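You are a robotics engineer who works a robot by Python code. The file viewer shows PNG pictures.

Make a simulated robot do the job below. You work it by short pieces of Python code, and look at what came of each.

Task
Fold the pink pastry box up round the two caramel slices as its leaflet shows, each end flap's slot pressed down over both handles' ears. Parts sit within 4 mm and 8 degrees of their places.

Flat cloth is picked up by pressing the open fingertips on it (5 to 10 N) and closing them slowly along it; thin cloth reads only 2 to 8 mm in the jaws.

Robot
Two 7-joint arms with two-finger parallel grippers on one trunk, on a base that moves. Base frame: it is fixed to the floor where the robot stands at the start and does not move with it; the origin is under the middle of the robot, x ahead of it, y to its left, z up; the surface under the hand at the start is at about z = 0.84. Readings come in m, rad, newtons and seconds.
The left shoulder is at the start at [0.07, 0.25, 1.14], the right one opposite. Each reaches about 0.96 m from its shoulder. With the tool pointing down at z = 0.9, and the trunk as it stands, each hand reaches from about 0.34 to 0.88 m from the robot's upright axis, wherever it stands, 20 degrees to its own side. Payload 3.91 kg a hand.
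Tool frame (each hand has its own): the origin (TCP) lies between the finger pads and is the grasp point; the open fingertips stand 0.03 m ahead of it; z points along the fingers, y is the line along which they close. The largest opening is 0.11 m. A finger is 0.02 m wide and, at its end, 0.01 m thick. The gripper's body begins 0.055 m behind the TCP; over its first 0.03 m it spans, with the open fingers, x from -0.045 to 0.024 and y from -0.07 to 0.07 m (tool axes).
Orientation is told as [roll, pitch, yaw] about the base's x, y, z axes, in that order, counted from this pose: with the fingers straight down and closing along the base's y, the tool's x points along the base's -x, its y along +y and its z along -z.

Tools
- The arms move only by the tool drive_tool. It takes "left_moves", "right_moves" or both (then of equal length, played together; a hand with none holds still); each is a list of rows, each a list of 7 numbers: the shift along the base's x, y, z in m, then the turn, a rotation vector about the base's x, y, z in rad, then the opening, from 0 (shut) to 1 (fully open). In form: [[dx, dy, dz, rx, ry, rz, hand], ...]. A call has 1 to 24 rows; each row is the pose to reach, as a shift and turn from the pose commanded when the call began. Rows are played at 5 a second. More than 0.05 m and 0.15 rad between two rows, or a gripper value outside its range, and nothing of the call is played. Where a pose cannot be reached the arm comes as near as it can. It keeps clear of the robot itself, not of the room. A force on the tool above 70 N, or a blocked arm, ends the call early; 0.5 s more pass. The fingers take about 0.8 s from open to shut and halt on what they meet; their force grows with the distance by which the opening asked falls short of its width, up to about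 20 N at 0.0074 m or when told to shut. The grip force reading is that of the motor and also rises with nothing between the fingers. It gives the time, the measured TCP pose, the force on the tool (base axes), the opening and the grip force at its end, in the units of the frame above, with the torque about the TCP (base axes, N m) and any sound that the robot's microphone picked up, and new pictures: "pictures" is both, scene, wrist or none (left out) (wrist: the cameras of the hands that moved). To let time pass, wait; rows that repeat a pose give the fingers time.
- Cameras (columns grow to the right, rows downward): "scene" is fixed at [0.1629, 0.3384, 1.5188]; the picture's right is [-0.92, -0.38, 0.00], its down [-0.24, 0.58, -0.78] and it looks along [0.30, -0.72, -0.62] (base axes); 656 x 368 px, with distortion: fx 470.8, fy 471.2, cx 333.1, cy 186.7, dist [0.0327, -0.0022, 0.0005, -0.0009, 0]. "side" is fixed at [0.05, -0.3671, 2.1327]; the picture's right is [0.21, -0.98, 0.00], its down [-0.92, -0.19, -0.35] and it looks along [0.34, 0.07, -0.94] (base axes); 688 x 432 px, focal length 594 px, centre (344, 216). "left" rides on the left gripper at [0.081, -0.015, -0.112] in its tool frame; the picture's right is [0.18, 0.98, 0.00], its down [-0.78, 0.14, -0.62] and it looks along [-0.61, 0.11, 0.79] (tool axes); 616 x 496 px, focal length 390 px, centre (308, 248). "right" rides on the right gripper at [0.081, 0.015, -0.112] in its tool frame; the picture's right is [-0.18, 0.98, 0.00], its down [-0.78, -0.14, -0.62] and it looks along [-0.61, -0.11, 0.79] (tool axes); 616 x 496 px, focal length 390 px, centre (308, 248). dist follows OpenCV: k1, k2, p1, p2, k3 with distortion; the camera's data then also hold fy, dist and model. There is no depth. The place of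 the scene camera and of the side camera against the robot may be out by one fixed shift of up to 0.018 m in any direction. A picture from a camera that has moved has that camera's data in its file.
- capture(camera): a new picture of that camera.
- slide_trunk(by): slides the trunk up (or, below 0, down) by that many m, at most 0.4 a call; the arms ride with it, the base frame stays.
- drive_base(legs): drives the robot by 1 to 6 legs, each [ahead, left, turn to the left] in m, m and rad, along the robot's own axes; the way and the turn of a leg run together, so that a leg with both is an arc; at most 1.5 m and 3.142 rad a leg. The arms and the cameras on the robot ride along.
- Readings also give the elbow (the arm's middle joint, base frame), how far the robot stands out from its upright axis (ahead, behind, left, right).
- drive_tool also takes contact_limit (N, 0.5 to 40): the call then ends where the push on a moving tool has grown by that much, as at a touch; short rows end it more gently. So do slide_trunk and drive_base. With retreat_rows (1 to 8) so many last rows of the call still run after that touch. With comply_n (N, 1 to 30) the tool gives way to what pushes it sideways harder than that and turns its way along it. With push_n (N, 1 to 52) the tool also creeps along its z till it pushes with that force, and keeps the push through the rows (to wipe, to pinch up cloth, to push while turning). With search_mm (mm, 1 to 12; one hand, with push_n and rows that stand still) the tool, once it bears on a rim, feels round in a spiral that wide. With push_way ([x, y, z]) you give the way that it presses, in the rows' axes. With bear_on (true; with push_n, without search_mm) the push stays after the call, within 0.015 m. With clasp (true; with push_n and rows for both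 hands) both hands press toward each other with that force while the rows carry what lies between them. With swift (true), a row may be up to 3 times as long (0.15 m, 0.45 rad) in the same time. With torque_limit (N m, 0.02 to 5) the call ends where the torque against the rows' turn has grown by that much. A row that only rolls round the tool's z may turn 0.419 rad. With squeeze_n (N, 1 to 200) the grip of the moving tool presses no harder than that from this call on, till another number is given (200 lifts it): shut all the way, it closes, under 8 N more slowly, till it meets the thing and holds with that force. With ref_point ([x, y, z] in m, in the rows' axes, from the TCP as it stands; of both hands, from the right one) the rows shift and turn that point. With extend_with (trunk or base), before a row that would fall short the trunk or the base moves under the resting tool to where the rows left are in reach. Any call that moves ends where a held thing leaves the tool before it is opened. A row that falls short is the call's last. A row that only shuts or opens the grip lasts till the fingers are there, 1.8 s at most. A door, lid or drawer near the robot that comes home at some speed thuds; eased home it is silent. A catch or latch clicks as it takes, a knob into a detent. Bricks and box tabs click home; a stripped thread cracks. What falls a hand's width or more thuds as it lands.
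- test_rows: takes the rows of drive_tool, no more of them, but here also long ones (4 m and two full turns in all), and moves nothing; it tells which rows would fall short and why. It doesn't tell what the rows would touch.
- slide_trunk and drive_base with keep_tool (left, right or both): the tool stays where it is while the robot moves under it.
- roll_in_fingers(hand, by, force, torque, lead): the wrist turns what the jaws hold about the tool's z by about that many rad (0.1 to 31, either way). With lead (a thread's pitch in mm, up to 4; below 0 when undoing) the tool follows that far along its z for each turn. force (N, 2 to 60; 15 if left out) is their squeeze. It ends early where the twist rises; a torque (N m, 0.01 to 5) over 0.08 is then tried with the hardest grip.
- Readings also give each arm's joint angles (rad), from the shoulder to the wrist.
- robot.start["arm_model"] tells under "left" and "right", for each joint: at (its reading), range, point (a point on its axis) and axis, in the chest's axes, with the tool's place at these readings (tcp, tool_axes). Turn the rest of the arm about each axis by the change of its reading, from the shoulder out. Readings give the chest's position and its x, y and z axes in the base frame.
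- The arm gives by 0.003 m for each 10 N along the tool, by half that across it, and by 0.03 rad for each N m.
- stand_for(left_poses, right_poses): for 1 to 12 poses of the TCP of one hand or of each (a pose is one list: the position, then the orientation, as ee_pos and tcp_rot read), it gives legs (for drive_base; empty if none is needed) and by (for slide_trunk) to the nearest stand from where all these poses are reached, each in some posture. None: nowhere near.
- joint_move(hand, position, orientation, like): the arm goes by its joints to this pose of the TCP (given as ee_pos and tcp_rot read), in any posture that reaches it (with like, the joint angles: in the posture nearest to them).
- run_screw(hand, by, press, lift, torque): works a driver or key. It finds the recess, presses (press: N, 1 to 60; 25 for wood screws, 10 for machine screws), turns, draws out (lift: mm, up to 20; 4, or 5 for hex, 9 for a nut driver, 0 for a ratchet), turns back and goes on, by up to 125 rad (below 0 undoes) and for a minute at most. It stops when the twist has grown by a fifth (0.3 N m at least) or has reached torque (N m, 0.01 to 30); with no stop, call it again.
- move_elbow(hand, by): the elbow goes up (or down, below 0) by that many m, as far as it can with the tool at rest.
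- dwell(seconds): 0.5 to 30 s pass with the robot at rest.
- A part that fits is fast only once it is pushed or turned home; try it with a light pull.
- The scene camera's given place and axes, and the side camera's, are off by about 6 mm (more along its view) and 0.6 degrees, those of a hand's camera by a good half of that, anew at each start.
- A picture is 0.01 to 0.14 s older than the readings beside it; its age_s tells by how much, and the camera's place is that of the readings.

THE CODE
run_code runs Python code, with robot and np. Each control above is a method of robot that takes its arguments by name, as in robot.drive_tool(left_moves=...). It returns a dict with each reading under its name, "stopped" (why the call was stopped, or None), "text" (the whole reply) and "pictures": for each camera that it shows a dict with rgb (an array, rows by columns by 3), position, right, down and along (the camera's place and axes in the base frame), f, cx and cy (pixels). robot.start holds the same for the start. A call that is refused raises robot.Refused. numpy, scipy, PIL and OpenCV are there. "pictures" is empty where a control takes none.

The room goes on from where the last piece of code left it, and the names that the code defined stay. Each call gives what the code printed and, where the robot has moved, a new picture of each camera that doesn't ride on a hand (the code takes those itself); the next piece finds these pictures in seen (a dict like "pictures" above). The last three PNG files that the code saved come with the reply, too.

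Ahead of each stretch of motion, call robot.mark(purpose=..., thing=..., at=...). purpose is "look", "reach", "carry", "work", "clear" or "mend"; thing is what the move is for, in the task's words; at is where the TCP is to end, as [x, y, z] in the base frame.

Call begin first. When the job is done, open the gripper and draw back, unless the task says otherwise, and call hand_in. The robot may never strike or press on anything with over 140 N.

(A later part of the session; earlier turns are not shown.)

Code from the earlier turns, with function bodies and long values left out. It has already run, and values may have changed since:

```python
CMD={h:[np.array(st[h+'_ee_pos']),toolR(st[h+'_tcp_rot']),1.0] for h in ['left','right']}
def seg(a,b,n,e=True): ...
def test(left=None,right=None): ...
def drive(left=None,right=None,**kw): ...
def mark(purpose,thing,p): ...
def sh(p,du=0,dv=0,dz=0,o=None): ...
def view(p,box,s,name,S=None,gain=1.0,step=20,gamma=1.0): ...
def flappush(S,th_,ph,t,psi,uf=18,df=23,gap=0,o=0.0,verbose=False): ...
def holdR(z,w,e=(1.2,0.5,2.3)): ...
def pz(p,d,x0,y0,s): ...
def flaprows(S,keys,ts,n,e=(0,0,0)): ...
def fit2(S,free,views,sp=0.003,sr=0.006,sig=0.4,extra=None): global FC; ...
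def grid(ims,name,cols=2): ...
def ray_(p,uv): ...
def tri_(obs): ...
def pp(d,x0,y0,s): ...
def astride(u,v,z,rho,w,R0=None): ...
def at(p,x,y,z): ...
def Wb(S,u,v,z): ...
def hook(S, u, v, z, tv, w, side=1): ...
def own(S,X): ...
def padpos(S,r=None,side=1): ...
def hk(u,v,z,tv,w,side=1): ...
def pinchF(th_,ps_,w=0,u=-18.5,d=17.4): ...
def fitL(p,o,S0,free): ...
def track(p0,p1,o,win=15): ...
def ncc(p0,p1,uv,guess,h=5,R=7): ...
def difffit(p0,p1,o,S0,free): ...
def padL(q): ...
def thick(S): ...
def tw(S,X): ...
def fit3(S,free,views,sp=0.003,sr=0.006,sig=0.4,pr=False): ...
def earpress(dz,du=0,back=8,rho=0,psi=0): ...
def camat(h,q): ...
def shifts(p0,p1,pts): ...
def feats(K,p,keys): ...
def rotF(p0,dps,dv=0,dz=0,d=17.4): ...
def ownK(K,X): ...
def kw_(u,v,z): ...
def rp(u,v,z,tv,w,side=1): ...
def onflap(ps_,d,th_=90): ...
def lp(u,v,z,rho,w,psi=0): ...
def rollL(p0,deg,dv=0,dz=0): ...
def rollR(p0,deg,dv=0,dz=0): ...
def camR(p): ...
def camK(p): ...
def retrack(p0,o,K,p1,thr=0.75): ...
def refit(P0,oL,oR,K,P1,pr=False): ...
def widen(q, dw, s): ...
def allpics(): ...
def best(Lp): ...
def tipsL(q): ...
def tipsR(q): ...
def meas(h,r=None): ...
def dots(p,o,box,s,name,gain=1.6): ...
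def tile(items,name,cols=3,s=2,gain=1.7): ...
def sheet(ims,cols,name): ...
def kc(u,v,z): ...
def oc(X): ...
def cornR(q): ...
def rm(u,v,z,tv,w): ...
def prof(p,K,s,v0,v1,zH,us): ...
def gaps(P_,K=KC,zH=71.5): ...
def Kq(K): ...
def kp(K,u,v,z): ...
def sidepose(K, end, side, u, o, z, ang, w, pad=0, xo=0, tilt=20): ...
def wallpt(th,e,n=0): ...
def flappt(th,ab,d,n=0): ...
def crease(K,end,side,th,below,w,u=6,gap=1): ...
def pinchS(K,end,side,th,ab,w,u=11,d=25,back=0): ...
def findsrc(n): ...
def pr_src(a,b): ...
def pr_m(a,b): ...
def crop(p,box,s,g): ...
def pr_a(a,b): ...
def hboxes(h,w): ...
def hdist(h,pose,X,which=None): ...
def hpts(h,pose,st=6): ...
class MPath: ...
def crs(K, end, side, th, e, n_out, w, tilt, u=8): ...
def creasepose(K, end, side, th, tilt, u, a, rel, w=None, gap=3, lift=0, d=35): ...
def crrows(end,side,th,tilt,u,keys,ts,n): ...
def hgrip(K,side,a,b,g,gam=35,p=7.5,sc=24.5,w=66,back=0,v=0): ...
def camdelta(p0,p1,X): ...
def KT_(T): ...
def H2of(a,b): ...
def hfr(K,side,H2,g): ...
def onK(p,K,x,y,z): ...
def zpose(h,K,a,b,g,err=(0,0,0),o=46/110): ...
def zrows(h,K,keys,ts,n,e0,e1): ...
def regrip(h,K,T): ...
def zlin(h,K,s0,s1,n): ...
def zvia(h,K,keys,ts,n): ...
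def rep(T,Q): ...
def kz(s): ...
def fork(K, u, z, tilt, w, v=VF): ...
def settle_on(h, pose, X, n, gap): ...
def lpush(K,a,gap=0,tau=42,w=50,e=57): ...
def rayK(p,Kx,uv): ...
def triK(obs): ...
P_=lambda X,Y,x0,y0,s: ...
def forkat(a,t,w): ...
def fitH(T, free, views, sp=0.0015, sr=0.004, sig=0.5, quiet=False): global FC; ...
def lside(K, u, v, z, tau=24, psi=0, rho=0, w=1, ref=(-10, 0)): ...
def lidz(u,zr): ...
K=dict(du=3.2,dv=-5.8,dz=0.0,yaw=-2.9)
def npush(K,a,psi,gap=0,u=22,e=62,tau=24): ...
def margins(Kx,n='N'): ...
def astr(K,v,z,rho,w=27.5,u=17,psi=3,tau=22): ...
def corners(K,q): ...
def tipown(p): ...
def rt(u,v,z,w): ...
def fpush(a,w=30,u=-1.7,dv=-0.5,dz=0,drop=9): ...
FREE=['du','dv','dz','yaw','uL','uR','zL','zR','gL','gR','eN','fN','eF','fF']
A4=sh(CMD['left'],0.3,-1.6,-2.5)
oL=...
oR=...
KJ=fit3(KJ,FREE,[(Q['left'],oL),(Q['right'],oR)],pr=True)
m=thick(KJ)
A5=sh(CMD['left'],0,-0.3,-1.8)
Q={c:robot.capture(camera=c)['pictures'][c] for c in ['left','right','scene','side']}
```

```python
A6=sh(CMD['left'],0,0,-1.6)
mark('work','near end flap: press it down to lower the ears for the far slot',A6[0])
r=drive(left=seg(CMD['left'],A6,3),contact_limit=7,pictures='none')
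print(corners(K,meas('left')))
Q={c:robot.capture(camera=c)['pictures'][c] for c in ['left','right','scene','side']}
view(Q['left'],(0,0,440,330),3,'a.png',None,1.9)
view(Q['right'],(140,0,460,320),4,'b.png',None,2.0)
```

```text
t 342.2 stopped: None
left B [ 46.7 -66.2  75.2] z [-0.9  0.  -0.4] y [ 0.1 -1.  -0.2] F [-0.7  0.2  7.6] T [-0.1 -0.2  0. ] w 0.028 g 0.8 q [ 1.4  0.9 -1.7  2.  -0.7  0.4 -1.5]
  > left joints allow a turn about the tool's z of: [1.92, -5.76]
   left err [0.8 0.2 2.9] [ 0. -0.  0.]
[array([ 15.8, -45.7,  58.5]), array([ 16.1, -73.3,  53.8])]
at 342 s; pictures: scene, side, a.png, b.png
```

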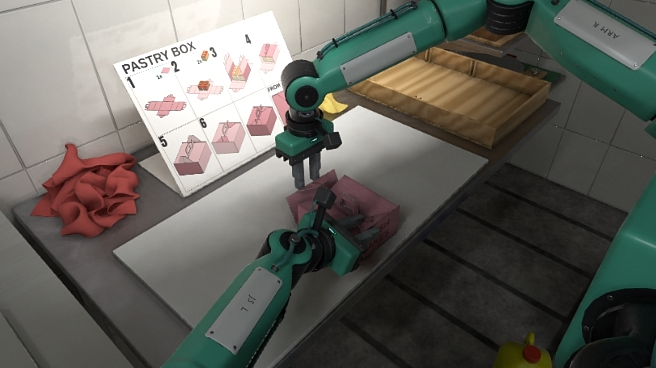

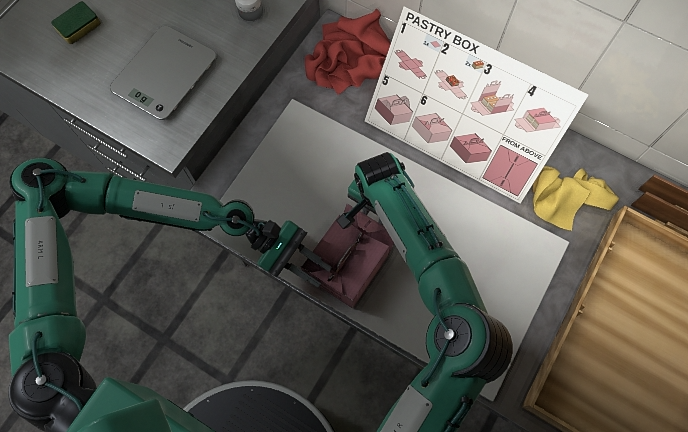

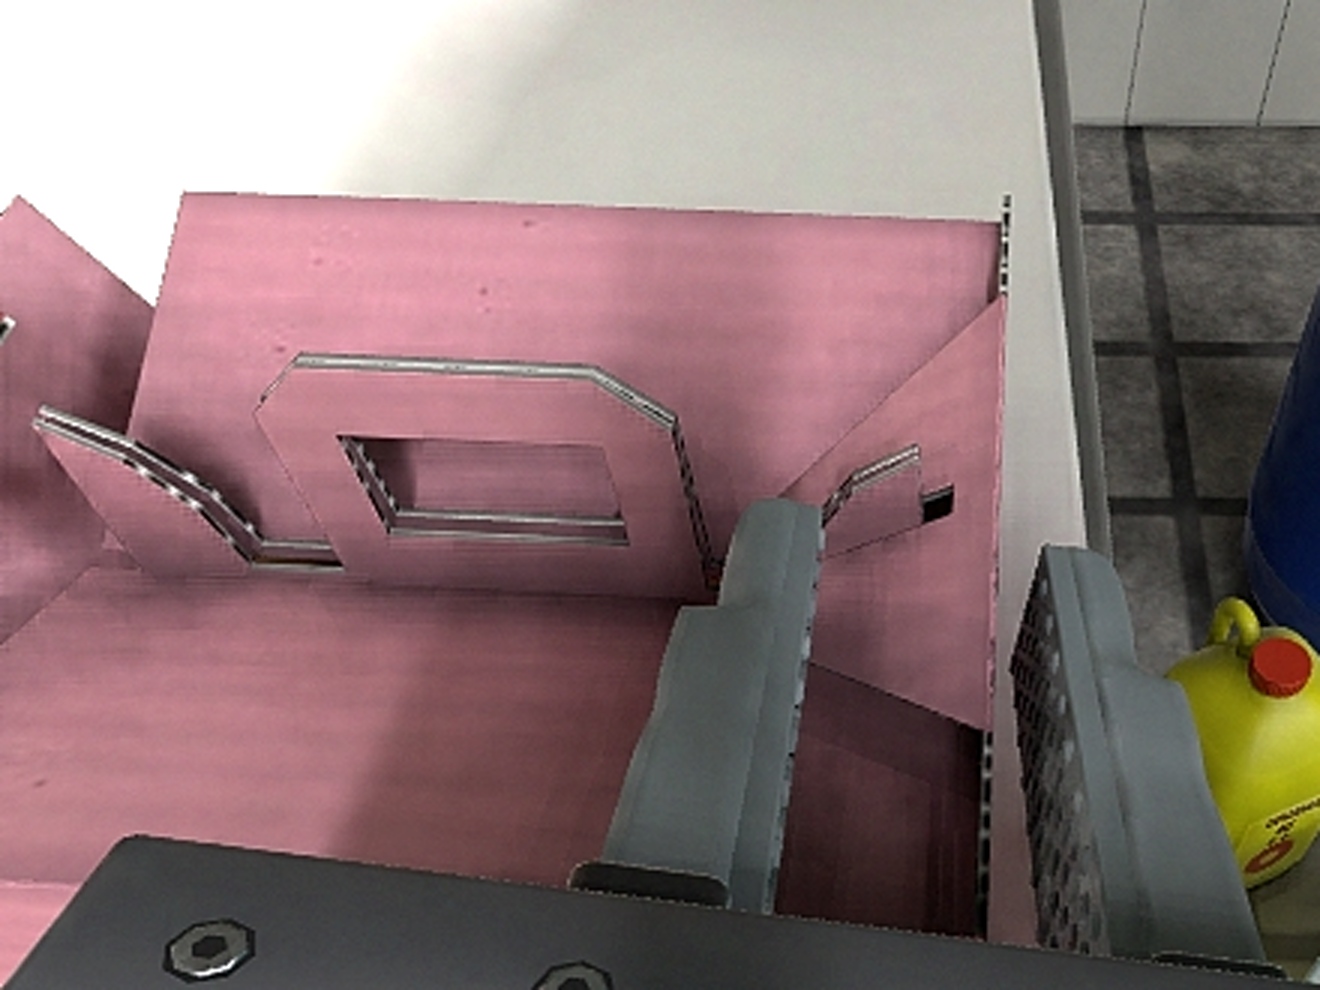

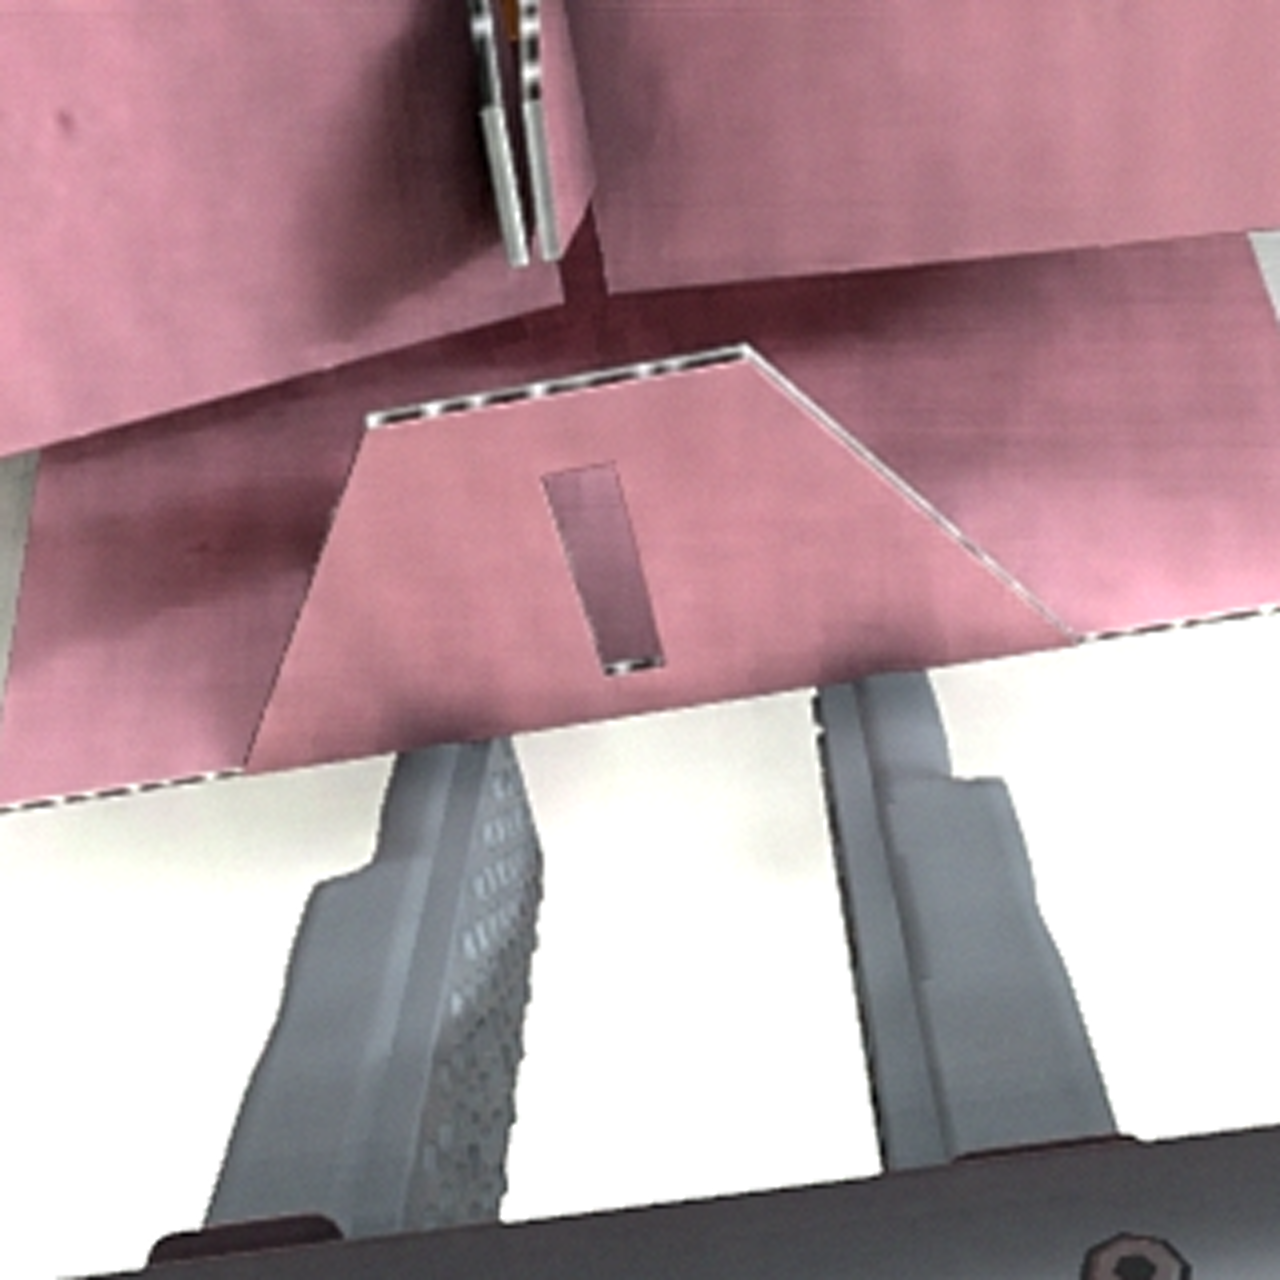

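```python
oL=pp({('w',-1,1,1):(184,192),('ew',-1,-1,0):(1007,196),('ew',-1,1,0):(18,196),('fb',-1,-1,1):(1003,296),
('ear',1,1,1):(33,423),('ear',-1,1,1):(42,406),('ear',1,-1,1):(918,458),('ear',-1,-1,1):(917,445),('hole0',1,1,1):(388,534),('hole0',1,-1,1):(629,546),
('hole1',1,1,1):(336,434),('hole1',1,-1,1):(604,446),('top',1,1,1):(295,367),('top',1,-1,1):(593,380),('ein',1,1,1):(250,570),
('s0',1,-1,1):(952,513),('s0',-1,-1,1):(953,485),('ft',-1,1,1):(8,316)},0,0,3)
oR=pp({('ft',-1,1,1):(370,429),('ft',1,1,1):(747,359),('fb',-1,1,1):(245,774),('fb',1,1,1):(1080,642),('s1',-1,1,1):(542,476),('s1',1,1,1):(613,462),
('s0',-1,1,1):(607,676),('s0',1,1,1):(666,666),('ear',-1,1,1):(511,267),('ear',1,1,1):(561,259)},140,0,4)
KJ=fit3(KJ,FREE,[(Q['left'],oL),(Q['right'],oR)],pr=True)
margins(KJ,'F')
m=thick(KJ)
for k in [('s1',1,-1),('ein',1,-1),('ft',1,-1),('ft',1,1),('ear',1,1),('ear',-1,1),('s1',1,1)]: print(k,m[k][0])
print(tipown(CMD['right']),tipown(meas('right')))
```

```text
rms 0.64 {'du': '3.6+-2.1', 'dv': '-6.9+-2.2', 'dz': '0.1+-2.2', 'yaw': '-3.0+-0.3', 'uL': '2.5+-0.3', 'uR': '2.6+-0.5', 'zL': '48.5+-0.3', 'zR': '48.5+-0.3', 'gL': '92.7+-0.5', 'gR': '93.3+-0.9', 'eN': '90.0+-0.1', 'fN': '207.6+-2.2', 'eF': '64.6+-0.1', 'fF': '154.2+-0.4'} [-0.3  0.   0.3  1.1  0.7 -0.1  0.3 -0.  -0.3 -0.3 -0.5  0.1]
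[(('w', -1, 1, 1), [1.3, 0.5]), (('ew', -1, 1, 0), [-1.3, -0.4]), (('ear', 1, -1, 1), [-0.7, 1.5]), (('hole0', 1, -1, 1), [1.3, 0.0]), (('hole1', 1, 1, 1), [-0.8, -1.2]), (('hole1', 1, -1, 1), [-0.2, -1.3]), (('top', 1, 1, 1), [-1.0, -0.0]), (('ein', 1, 1, 1), [1.0, 0.3]), (('fb', -1, 1, 1), [0.4, 1.1]), (('s1', -1, 1, 1), [-0.3, -1.4]), (('s1', 1, 1, 1), [-0.3, -1.1])]
rel 89.6 flap tip radius 82.2 ear radii [79.6, 79.7] tips u [1.08, -0.89]
('s1', 1, -1) [  2.8 -43.1  57.7]
('ein', 1, -1) [  2.4 -43.3  50.5]
('ft', 1, -1) [ 14.1 -37.2  54.5]
('ft', 1, 1) [14.1 67.9 82.7]
('ear', 1, 1) [ 1.1 60.3 78.7]
('ear', -1, 1) [-0.9 60.3 78.8]
('s1', 1, 1) [ 2.8 73.9 79.8]
[ -1.7 114.2  56.3] [ -0.3 112.7  55.9]
at 342 s; pictures: none, as the robot has not moved
```

```python
rows=[fpush(a) for a in (66,68.5,71,73.5,76,78.5,81,83.5,85.5,87,87.8)]
print(test(right=rows),[hh(CMD['left'],q) for q in rows])
mark('work','far end flap: fold its slot over both handles\' ears',rows[-1][0])
r=drive(right=rows,contact_limit=3.5,pictures='none')
print(tipown(meas('right')),[l for l in r['text'].split('\n') if 'force' in l or 'sound' in l])
Q={c:robot.capture(camera=c)['pictures'][c] for c in ['left','right','scene','side']}
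view(Q['left'],(0,0,440,330),3,'a.png',None,1.9)
view(Q['right'],(140,0,460,320),4,'b.png',None,2.0)
```

```text
every row is in reach [75.4, 76.0, 76.7, 76.9, 75.0, 72.9, 70.6, 68.2, 66.4, 65.0, 64.2]
t 344.6 stopped: None
right B [-1.3 79.5 93. ] z [-0.  0. -1.] y [ 1.   0.1 -0. ] F [-1.   1.  -0.6] T [-0. -0.  0.] w 0.0299 g 0.0 q [ 1.9  0.1 -2.2  1.4  2.1 -1.1  1.1]
  > right joints allow a turn about the tool's z of: [2.094, -4.014]
   right err [1.5 0.4 0.1] [-0. -0. -0.]
[-0.2 85.7 63.7] ['left_contact_force: [0.7, -1.2, 6.7]', 'left_finger_force: 0.8', 'right_contact_force: [0.6, -1.3, -0.6]', 'right_finger_force: 0.0']
at 345 s; pictures: scene, side, a.png, b.png
```

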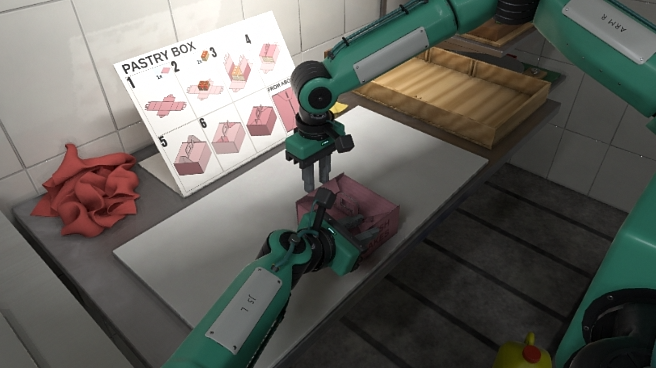

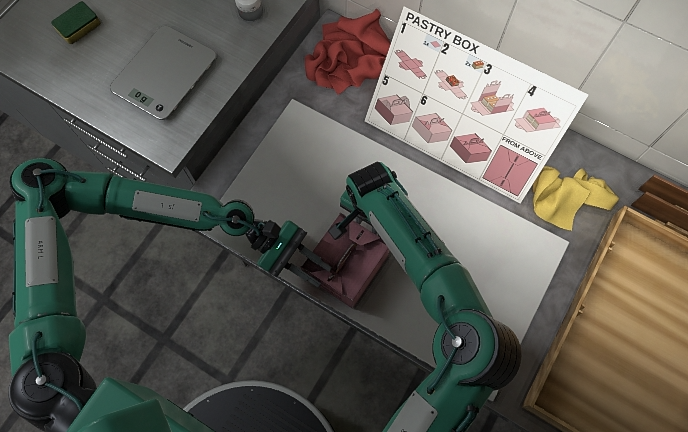

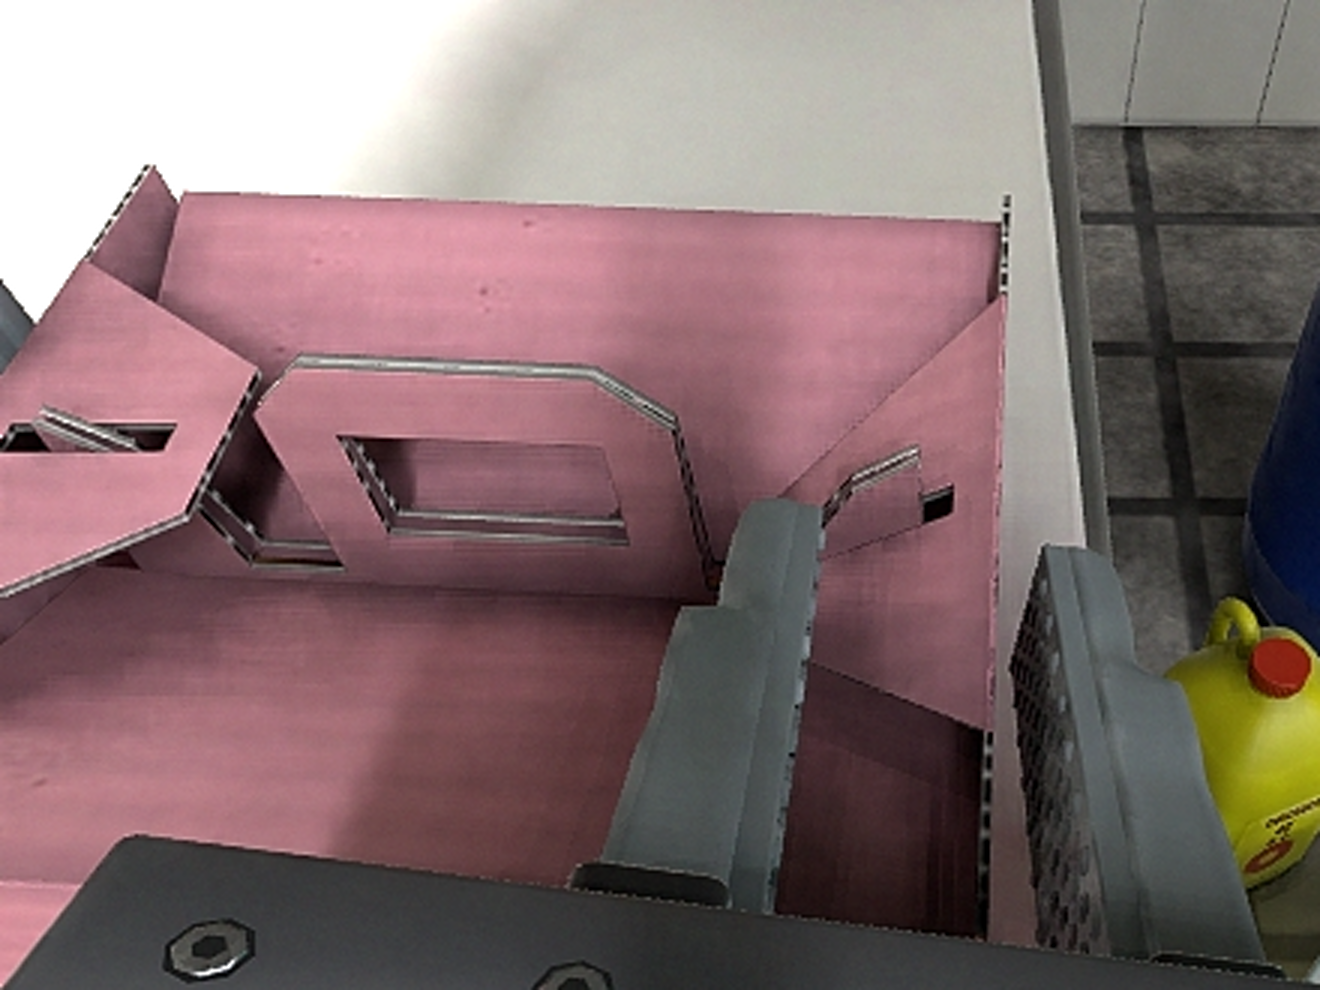

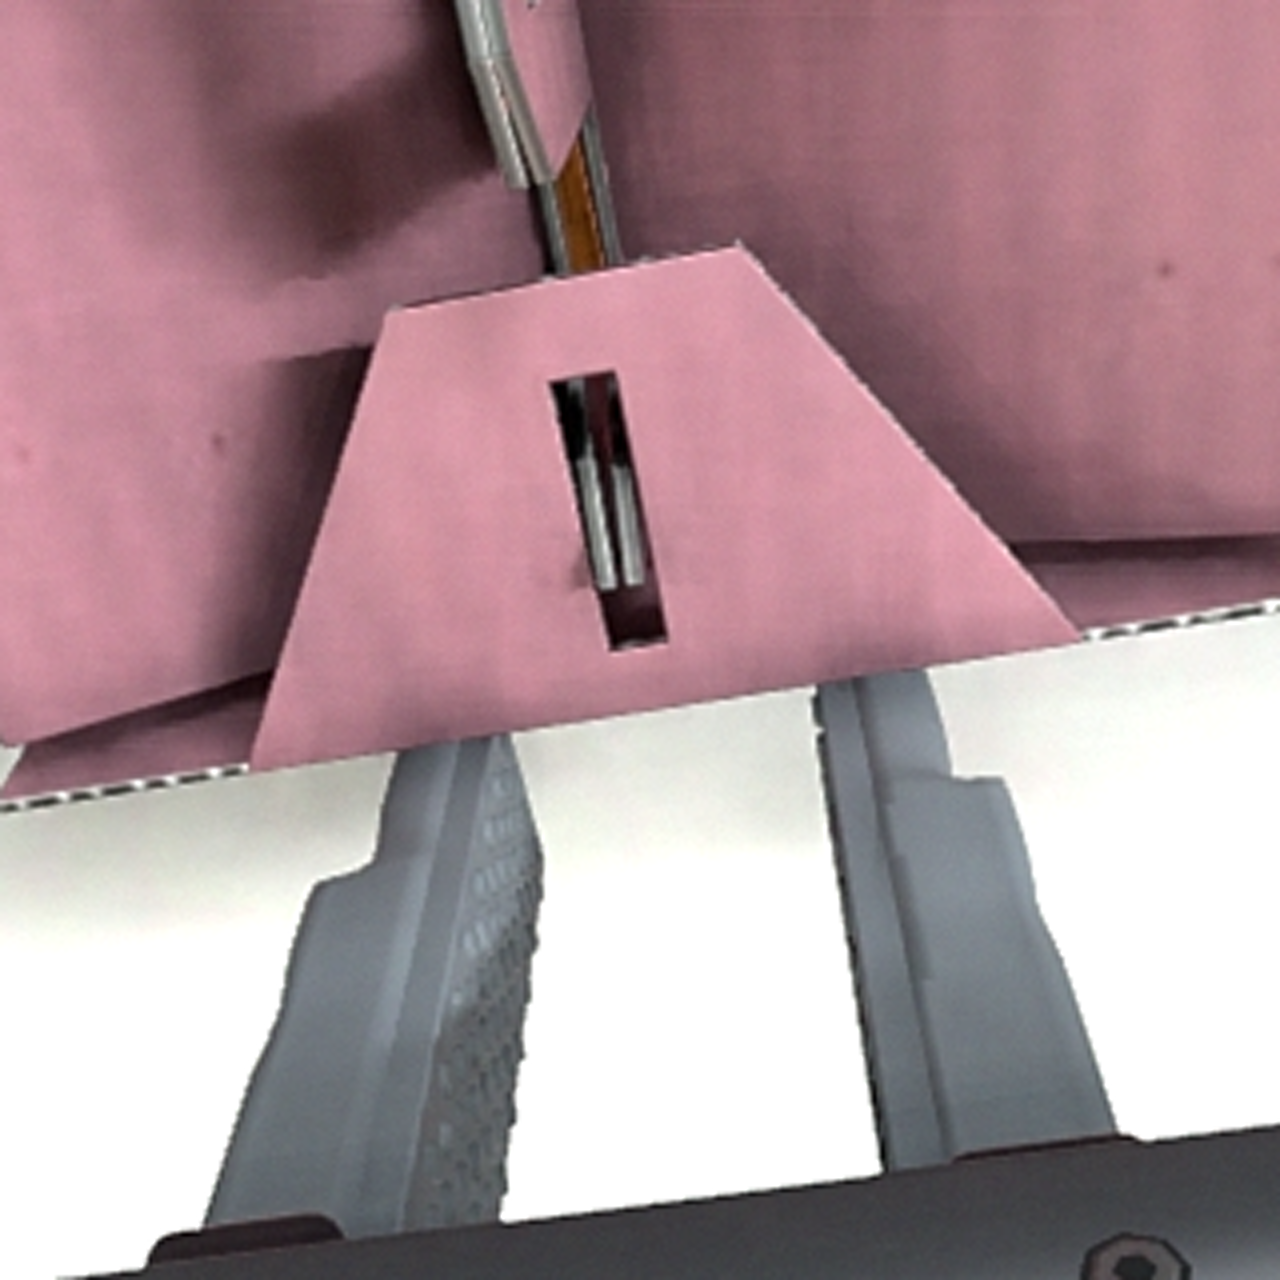

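```python
oL.pop(('ft',-1,1,1)); 
oL.update(pp({('ew',-1,1,0):(150,165),('fb',-1,1,1):(87,260),('ft',-1,1,1):(254,367),('ft',1,1,1):(187,512),('s1',-1,1,1):(177,423),('s1',1,1,1):(163,450)},0,0,3))
oR=pp({('ft',-1,1,1):(388,312),('ft',1,1,1):(738,247),('fb',-1,1,1):(249,769),('fb',1,1,1):(1083,638),('s1',-1,1,1):(548,381),('s1',1,1,1):(614,370),
('s0',-1,1,1):(610,653),('s0',1,1,1):(668,643),('ear',-1,1,1):(598,590),('ear',1,1,1):(644,583)},140,0,4)
S0=dict(KJ); S0.update(eF=87,fF=176)
KL=fit3(S0,FREE,[(Q['left'],oL),(Q['right'],oR)],pr=True)
margins(KL,'F')
m=thick(KL)
for k in [('s1',1,1),('s0',1,1),('ein',1,1),('eroot',1,1),('ft',1,1),('ear',1,1),('ear',-1,1),('ew',1,1)]: print(k,m[k][0])
```

```text
rms 0.82 {'du': '3.7+-2.2', 'dv': '-7.0+-2.2', 'dz': '-0.7+-2.2', 'yaw': '-3.0+-0.3', 'uL': '2.2+-0.3', 'uR': '2.9+-0.4', 'zL': '48.4+-0.3', 'zR': '48.4+-0.3', 'gL': '92.5+-0.5', 'gR': '93.3+-0.8', 'eN': '90.0+-0.1', 'fN': '206.5+-2.1', 'eF': '87.6+-0.1', 'fF': '175.3+-0.4'} [-0.3 -0.  -0.   1.   0.6 -0.4  0.3 -0.   0.  -0.2  0.1  0.3]
[(('w', -1, 1, 1), [0.9, 0.4]), (('ew', -1, 1, 0), [-1.0, -0.2]), (('ear', 1, -1, 1), [-0.7, 1.5]), (('hole0', 1, -1, 1), [1.2, 0.0]), (('hole1', 1, 1, 1), [-0.9, -1.1]), (('hole1', 1, -1, 1), [-0.3, -1.3]), (('top', 1, 1, 1), [-1.2, 0.1]), (('fb', -1, 1, 1), [-2.9, -0.2]), (('ft', 1, 1, 1), [-1.9, -0.0]), (('s1', -1, 1, 1), [1.7, -0.3]), (('s1', 1, 1, 1), [1.3, 0.2]), (('ft', -1, 1, 1), [-0.5, 1.3]), (('ft', 1, 1, 1), [1.0, 0.7]), (('fb', -1, 1, 1), [0.3, 1.0]), (('s1', -1, 1, 1), [-0.3, -1.4]), (('s1', 1, 1, 1), [-0.1, -1.7]), (('ear', 1, 1, 1), [-0.9, 0.1])]
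rel 87.8 flap tip radius 83.3 ear radii [79.6, 79.6] tips u [0.88, -1.17]
('s1', 1, 1) [ 2.8 42.7 75.3]
('s0', 1, 1) [ 2.8 68.1 73.2]
('ein', 1, 1) [ 2.1 43.3 50.4]
('eroot', 1, 1) [ 2.2 61.3 49.1]
('ft', 1, 1) [14.1 36.  75.8]
('ear', 1, 1) [ 0.9 60.3 78.7]
('ear', -1, 1) [-1.2 60.3 78.7]
('ew', 1, 1) [66.3 75.1 72.6]
at 345 s; pictures: none, as the robot has not moved
```

```python
L1=sh(CMD['left'],0,0.3,10.5)
R1=fpush(89.6)
mark('work','end flaps: let the ears rise through both slots',L1[0])
lrows=seg(CMD['left'],L1,6)
rrows=seg(CMD['right'],R1,3)+[R1]*3
r=drive(left=lrows,right=rrows,pictures='none')
print(corners(K,meas('left')),tipown(meas('right')))
Q={c:robot.capture(camera=c)['pictures'][c] for c in ['left','right','scene','side']}
view(Q['left'],(0,0,440,330),3,'a.png',None,1.9)
view(Q['right'],(140,0,460,320),4,'b.png',None,2.0)
```

```text
t 346.2 stopped: None
left B [ 48.2 -66.5  82.5] z [-0.9 -0.  -0.4] y [ 0.1 -1.  -0.2] F [-0.3 -0.3  0.5] T [-0. -0.  0.] w 0.0275 g 0.1 q [ 1.4  0.9 -1.7  2.  -0.7  0.4 -1.4]
right B [-0.8 75.6 92.8] z [-0.  0. -1.] y [ 1.   0.1 -0. ] F [-0.1  1.2  0.9] T [-0. -0. -0.] w 0.03 g 0.2 q [ 2.   0.1 -2.2  1.4  2.1 -1.1  1.1]
  > left joints allow a turn about the tool's z of: [1.92, -5.76]
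  > right joints allow a turn about the tool's z of: [2.094, -4.014]
   left err [ 2.3 -0.3 -0.3] [ 0.  0. -0.]
   right err [ 1.9 -1.2 -0.2] [-0. -0. -0.]
[array([ 17.3, -46.5,  65.5]), array([ 17.7, -73.6,  61.1])] [ 0.  81.8 63.5]
at 346 s; pictures: scene, side, a.png, b.png
```

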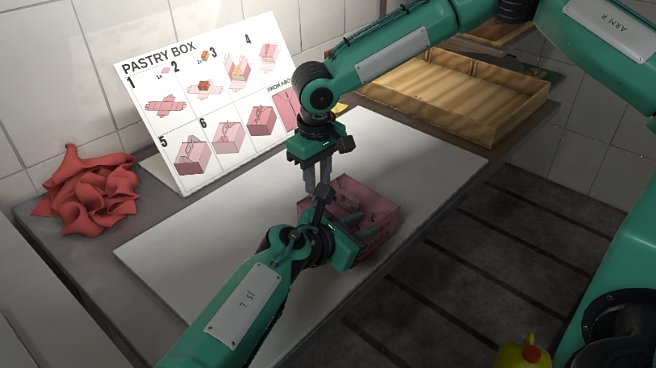

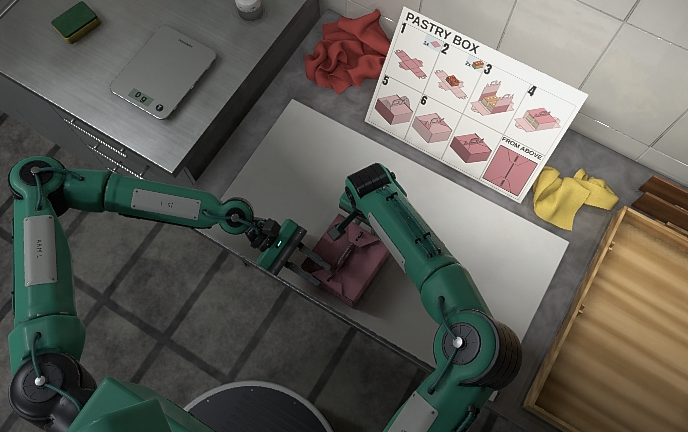

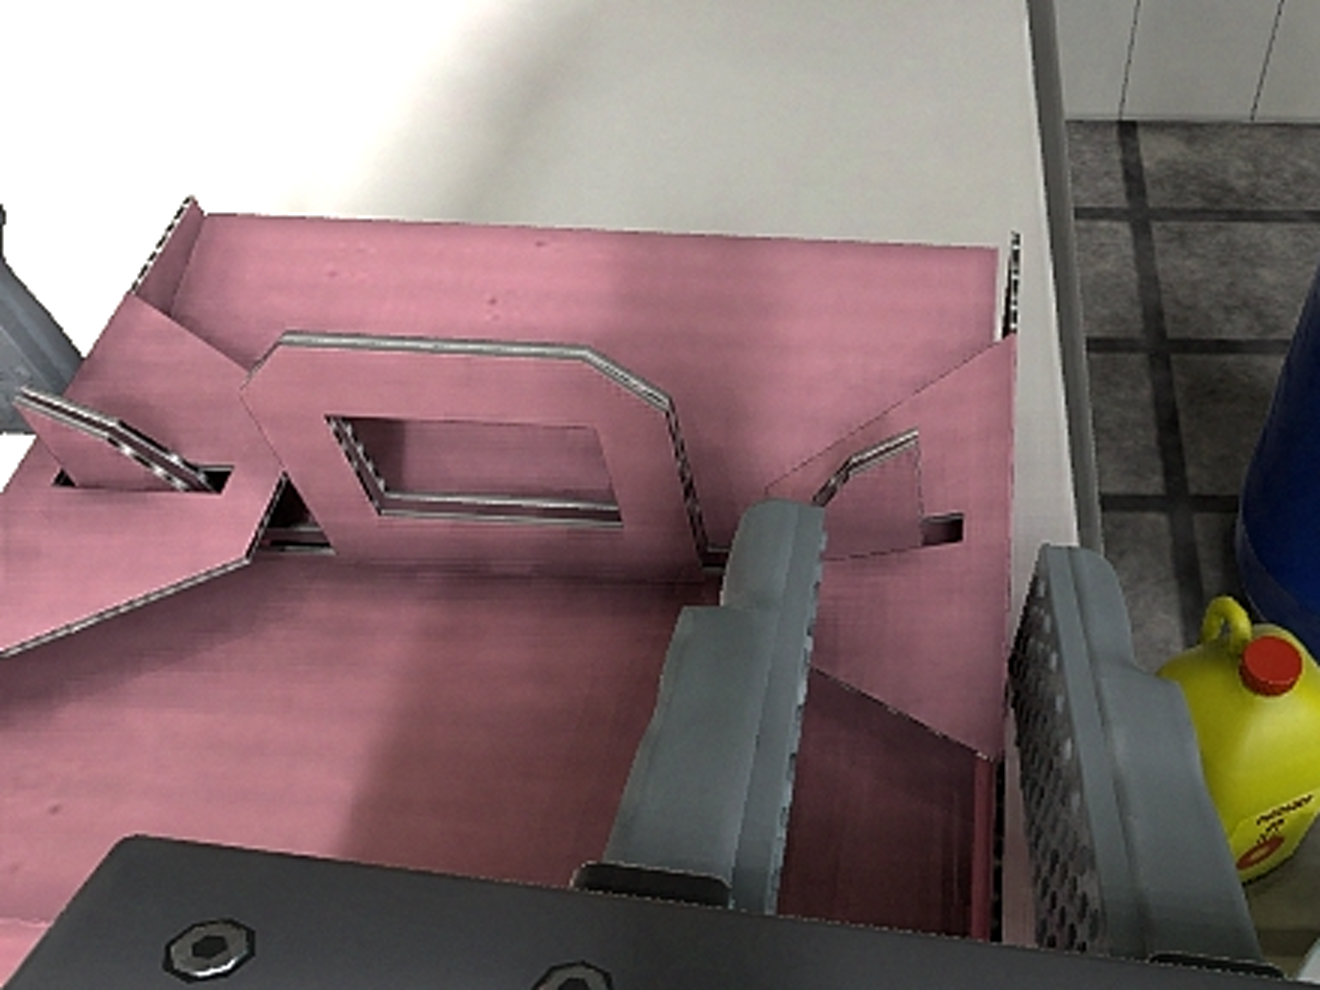

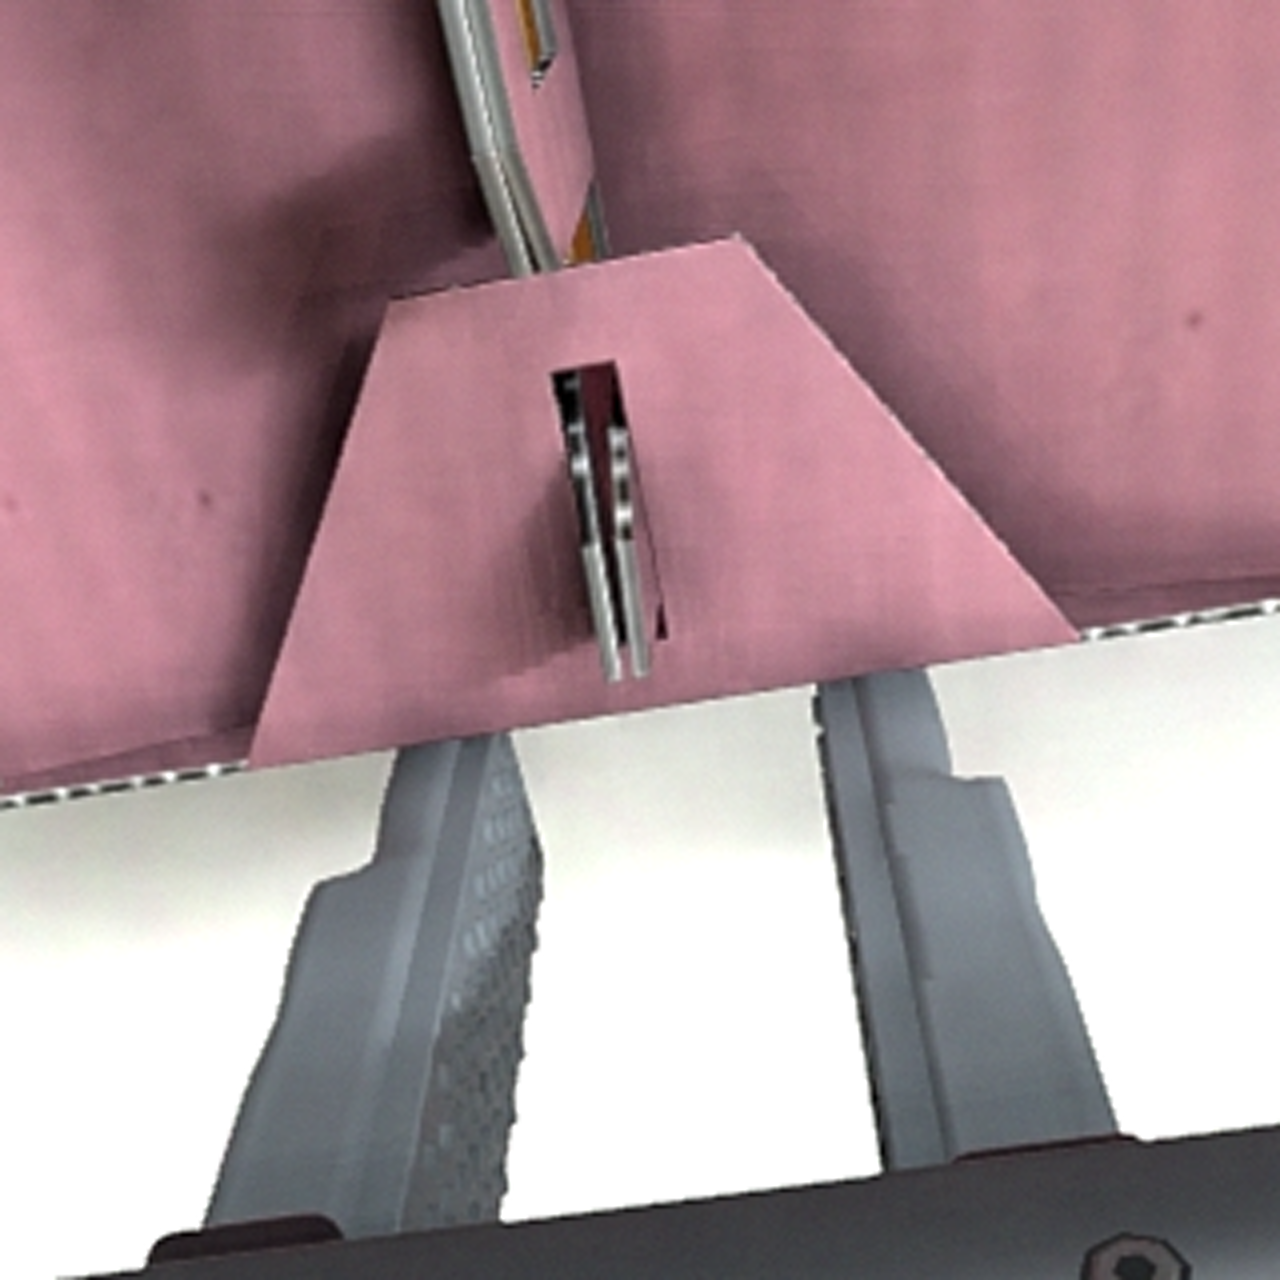

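```python
L1=sh(CMD['left'],0,1.4,7.0)
mark('work','end flaps: let the ears rise through both slots',L1[0])
r=drive(left=seg(CMD['left'],L1,5),pictures='none')
print(corners(K,meas('left')),tipown(meas('right')))
print([l for l in r['text'].split('\n') if 'force' in l or 'sound' in l or 'click' in l])
Q={c:robot.capture(camera=c)['pictures'][c] for c in ['left','right','scene','side']}
view(Q['left'],(0,0,440,330),3,'a.png',None,1.9)
view(Q['right'],(140,0,460,320),4,'b.png',None,2.0)
```

```text
t 347.5 stopped: None
left B [ 47.  -64.9  90.7] z [-0.9 -0.  -0.4] y [ 0.1 -1.  -0.2] F [ 0.2 -1.1 -0.8] T [ 0. -0. -0.] w 0.0275 g 0.4 q [ 1.4  0.9 -1.7  2.  -0.7  0.4 -1.4]
  > left joints allow a turn about the tool's z of: [1.92, -5.76]
   left err [ 1.1 -0.1  0.9] [ 0.  0. -0.]
[array([ 16.2, -44.8,  73.7]), array([ 16.6, -71.9,  69.3])] [ 0.  81.8 63.4]
['left_contact_force: [-1.0, 0.6, -0.8]', 'left_finger_force: 0.4', 'right_contact_force: [1.9, -0.7, 0.0]', 'right_finger_force: 0.1']
at 347 s; pictures: scene, side, a.png, b.png
```

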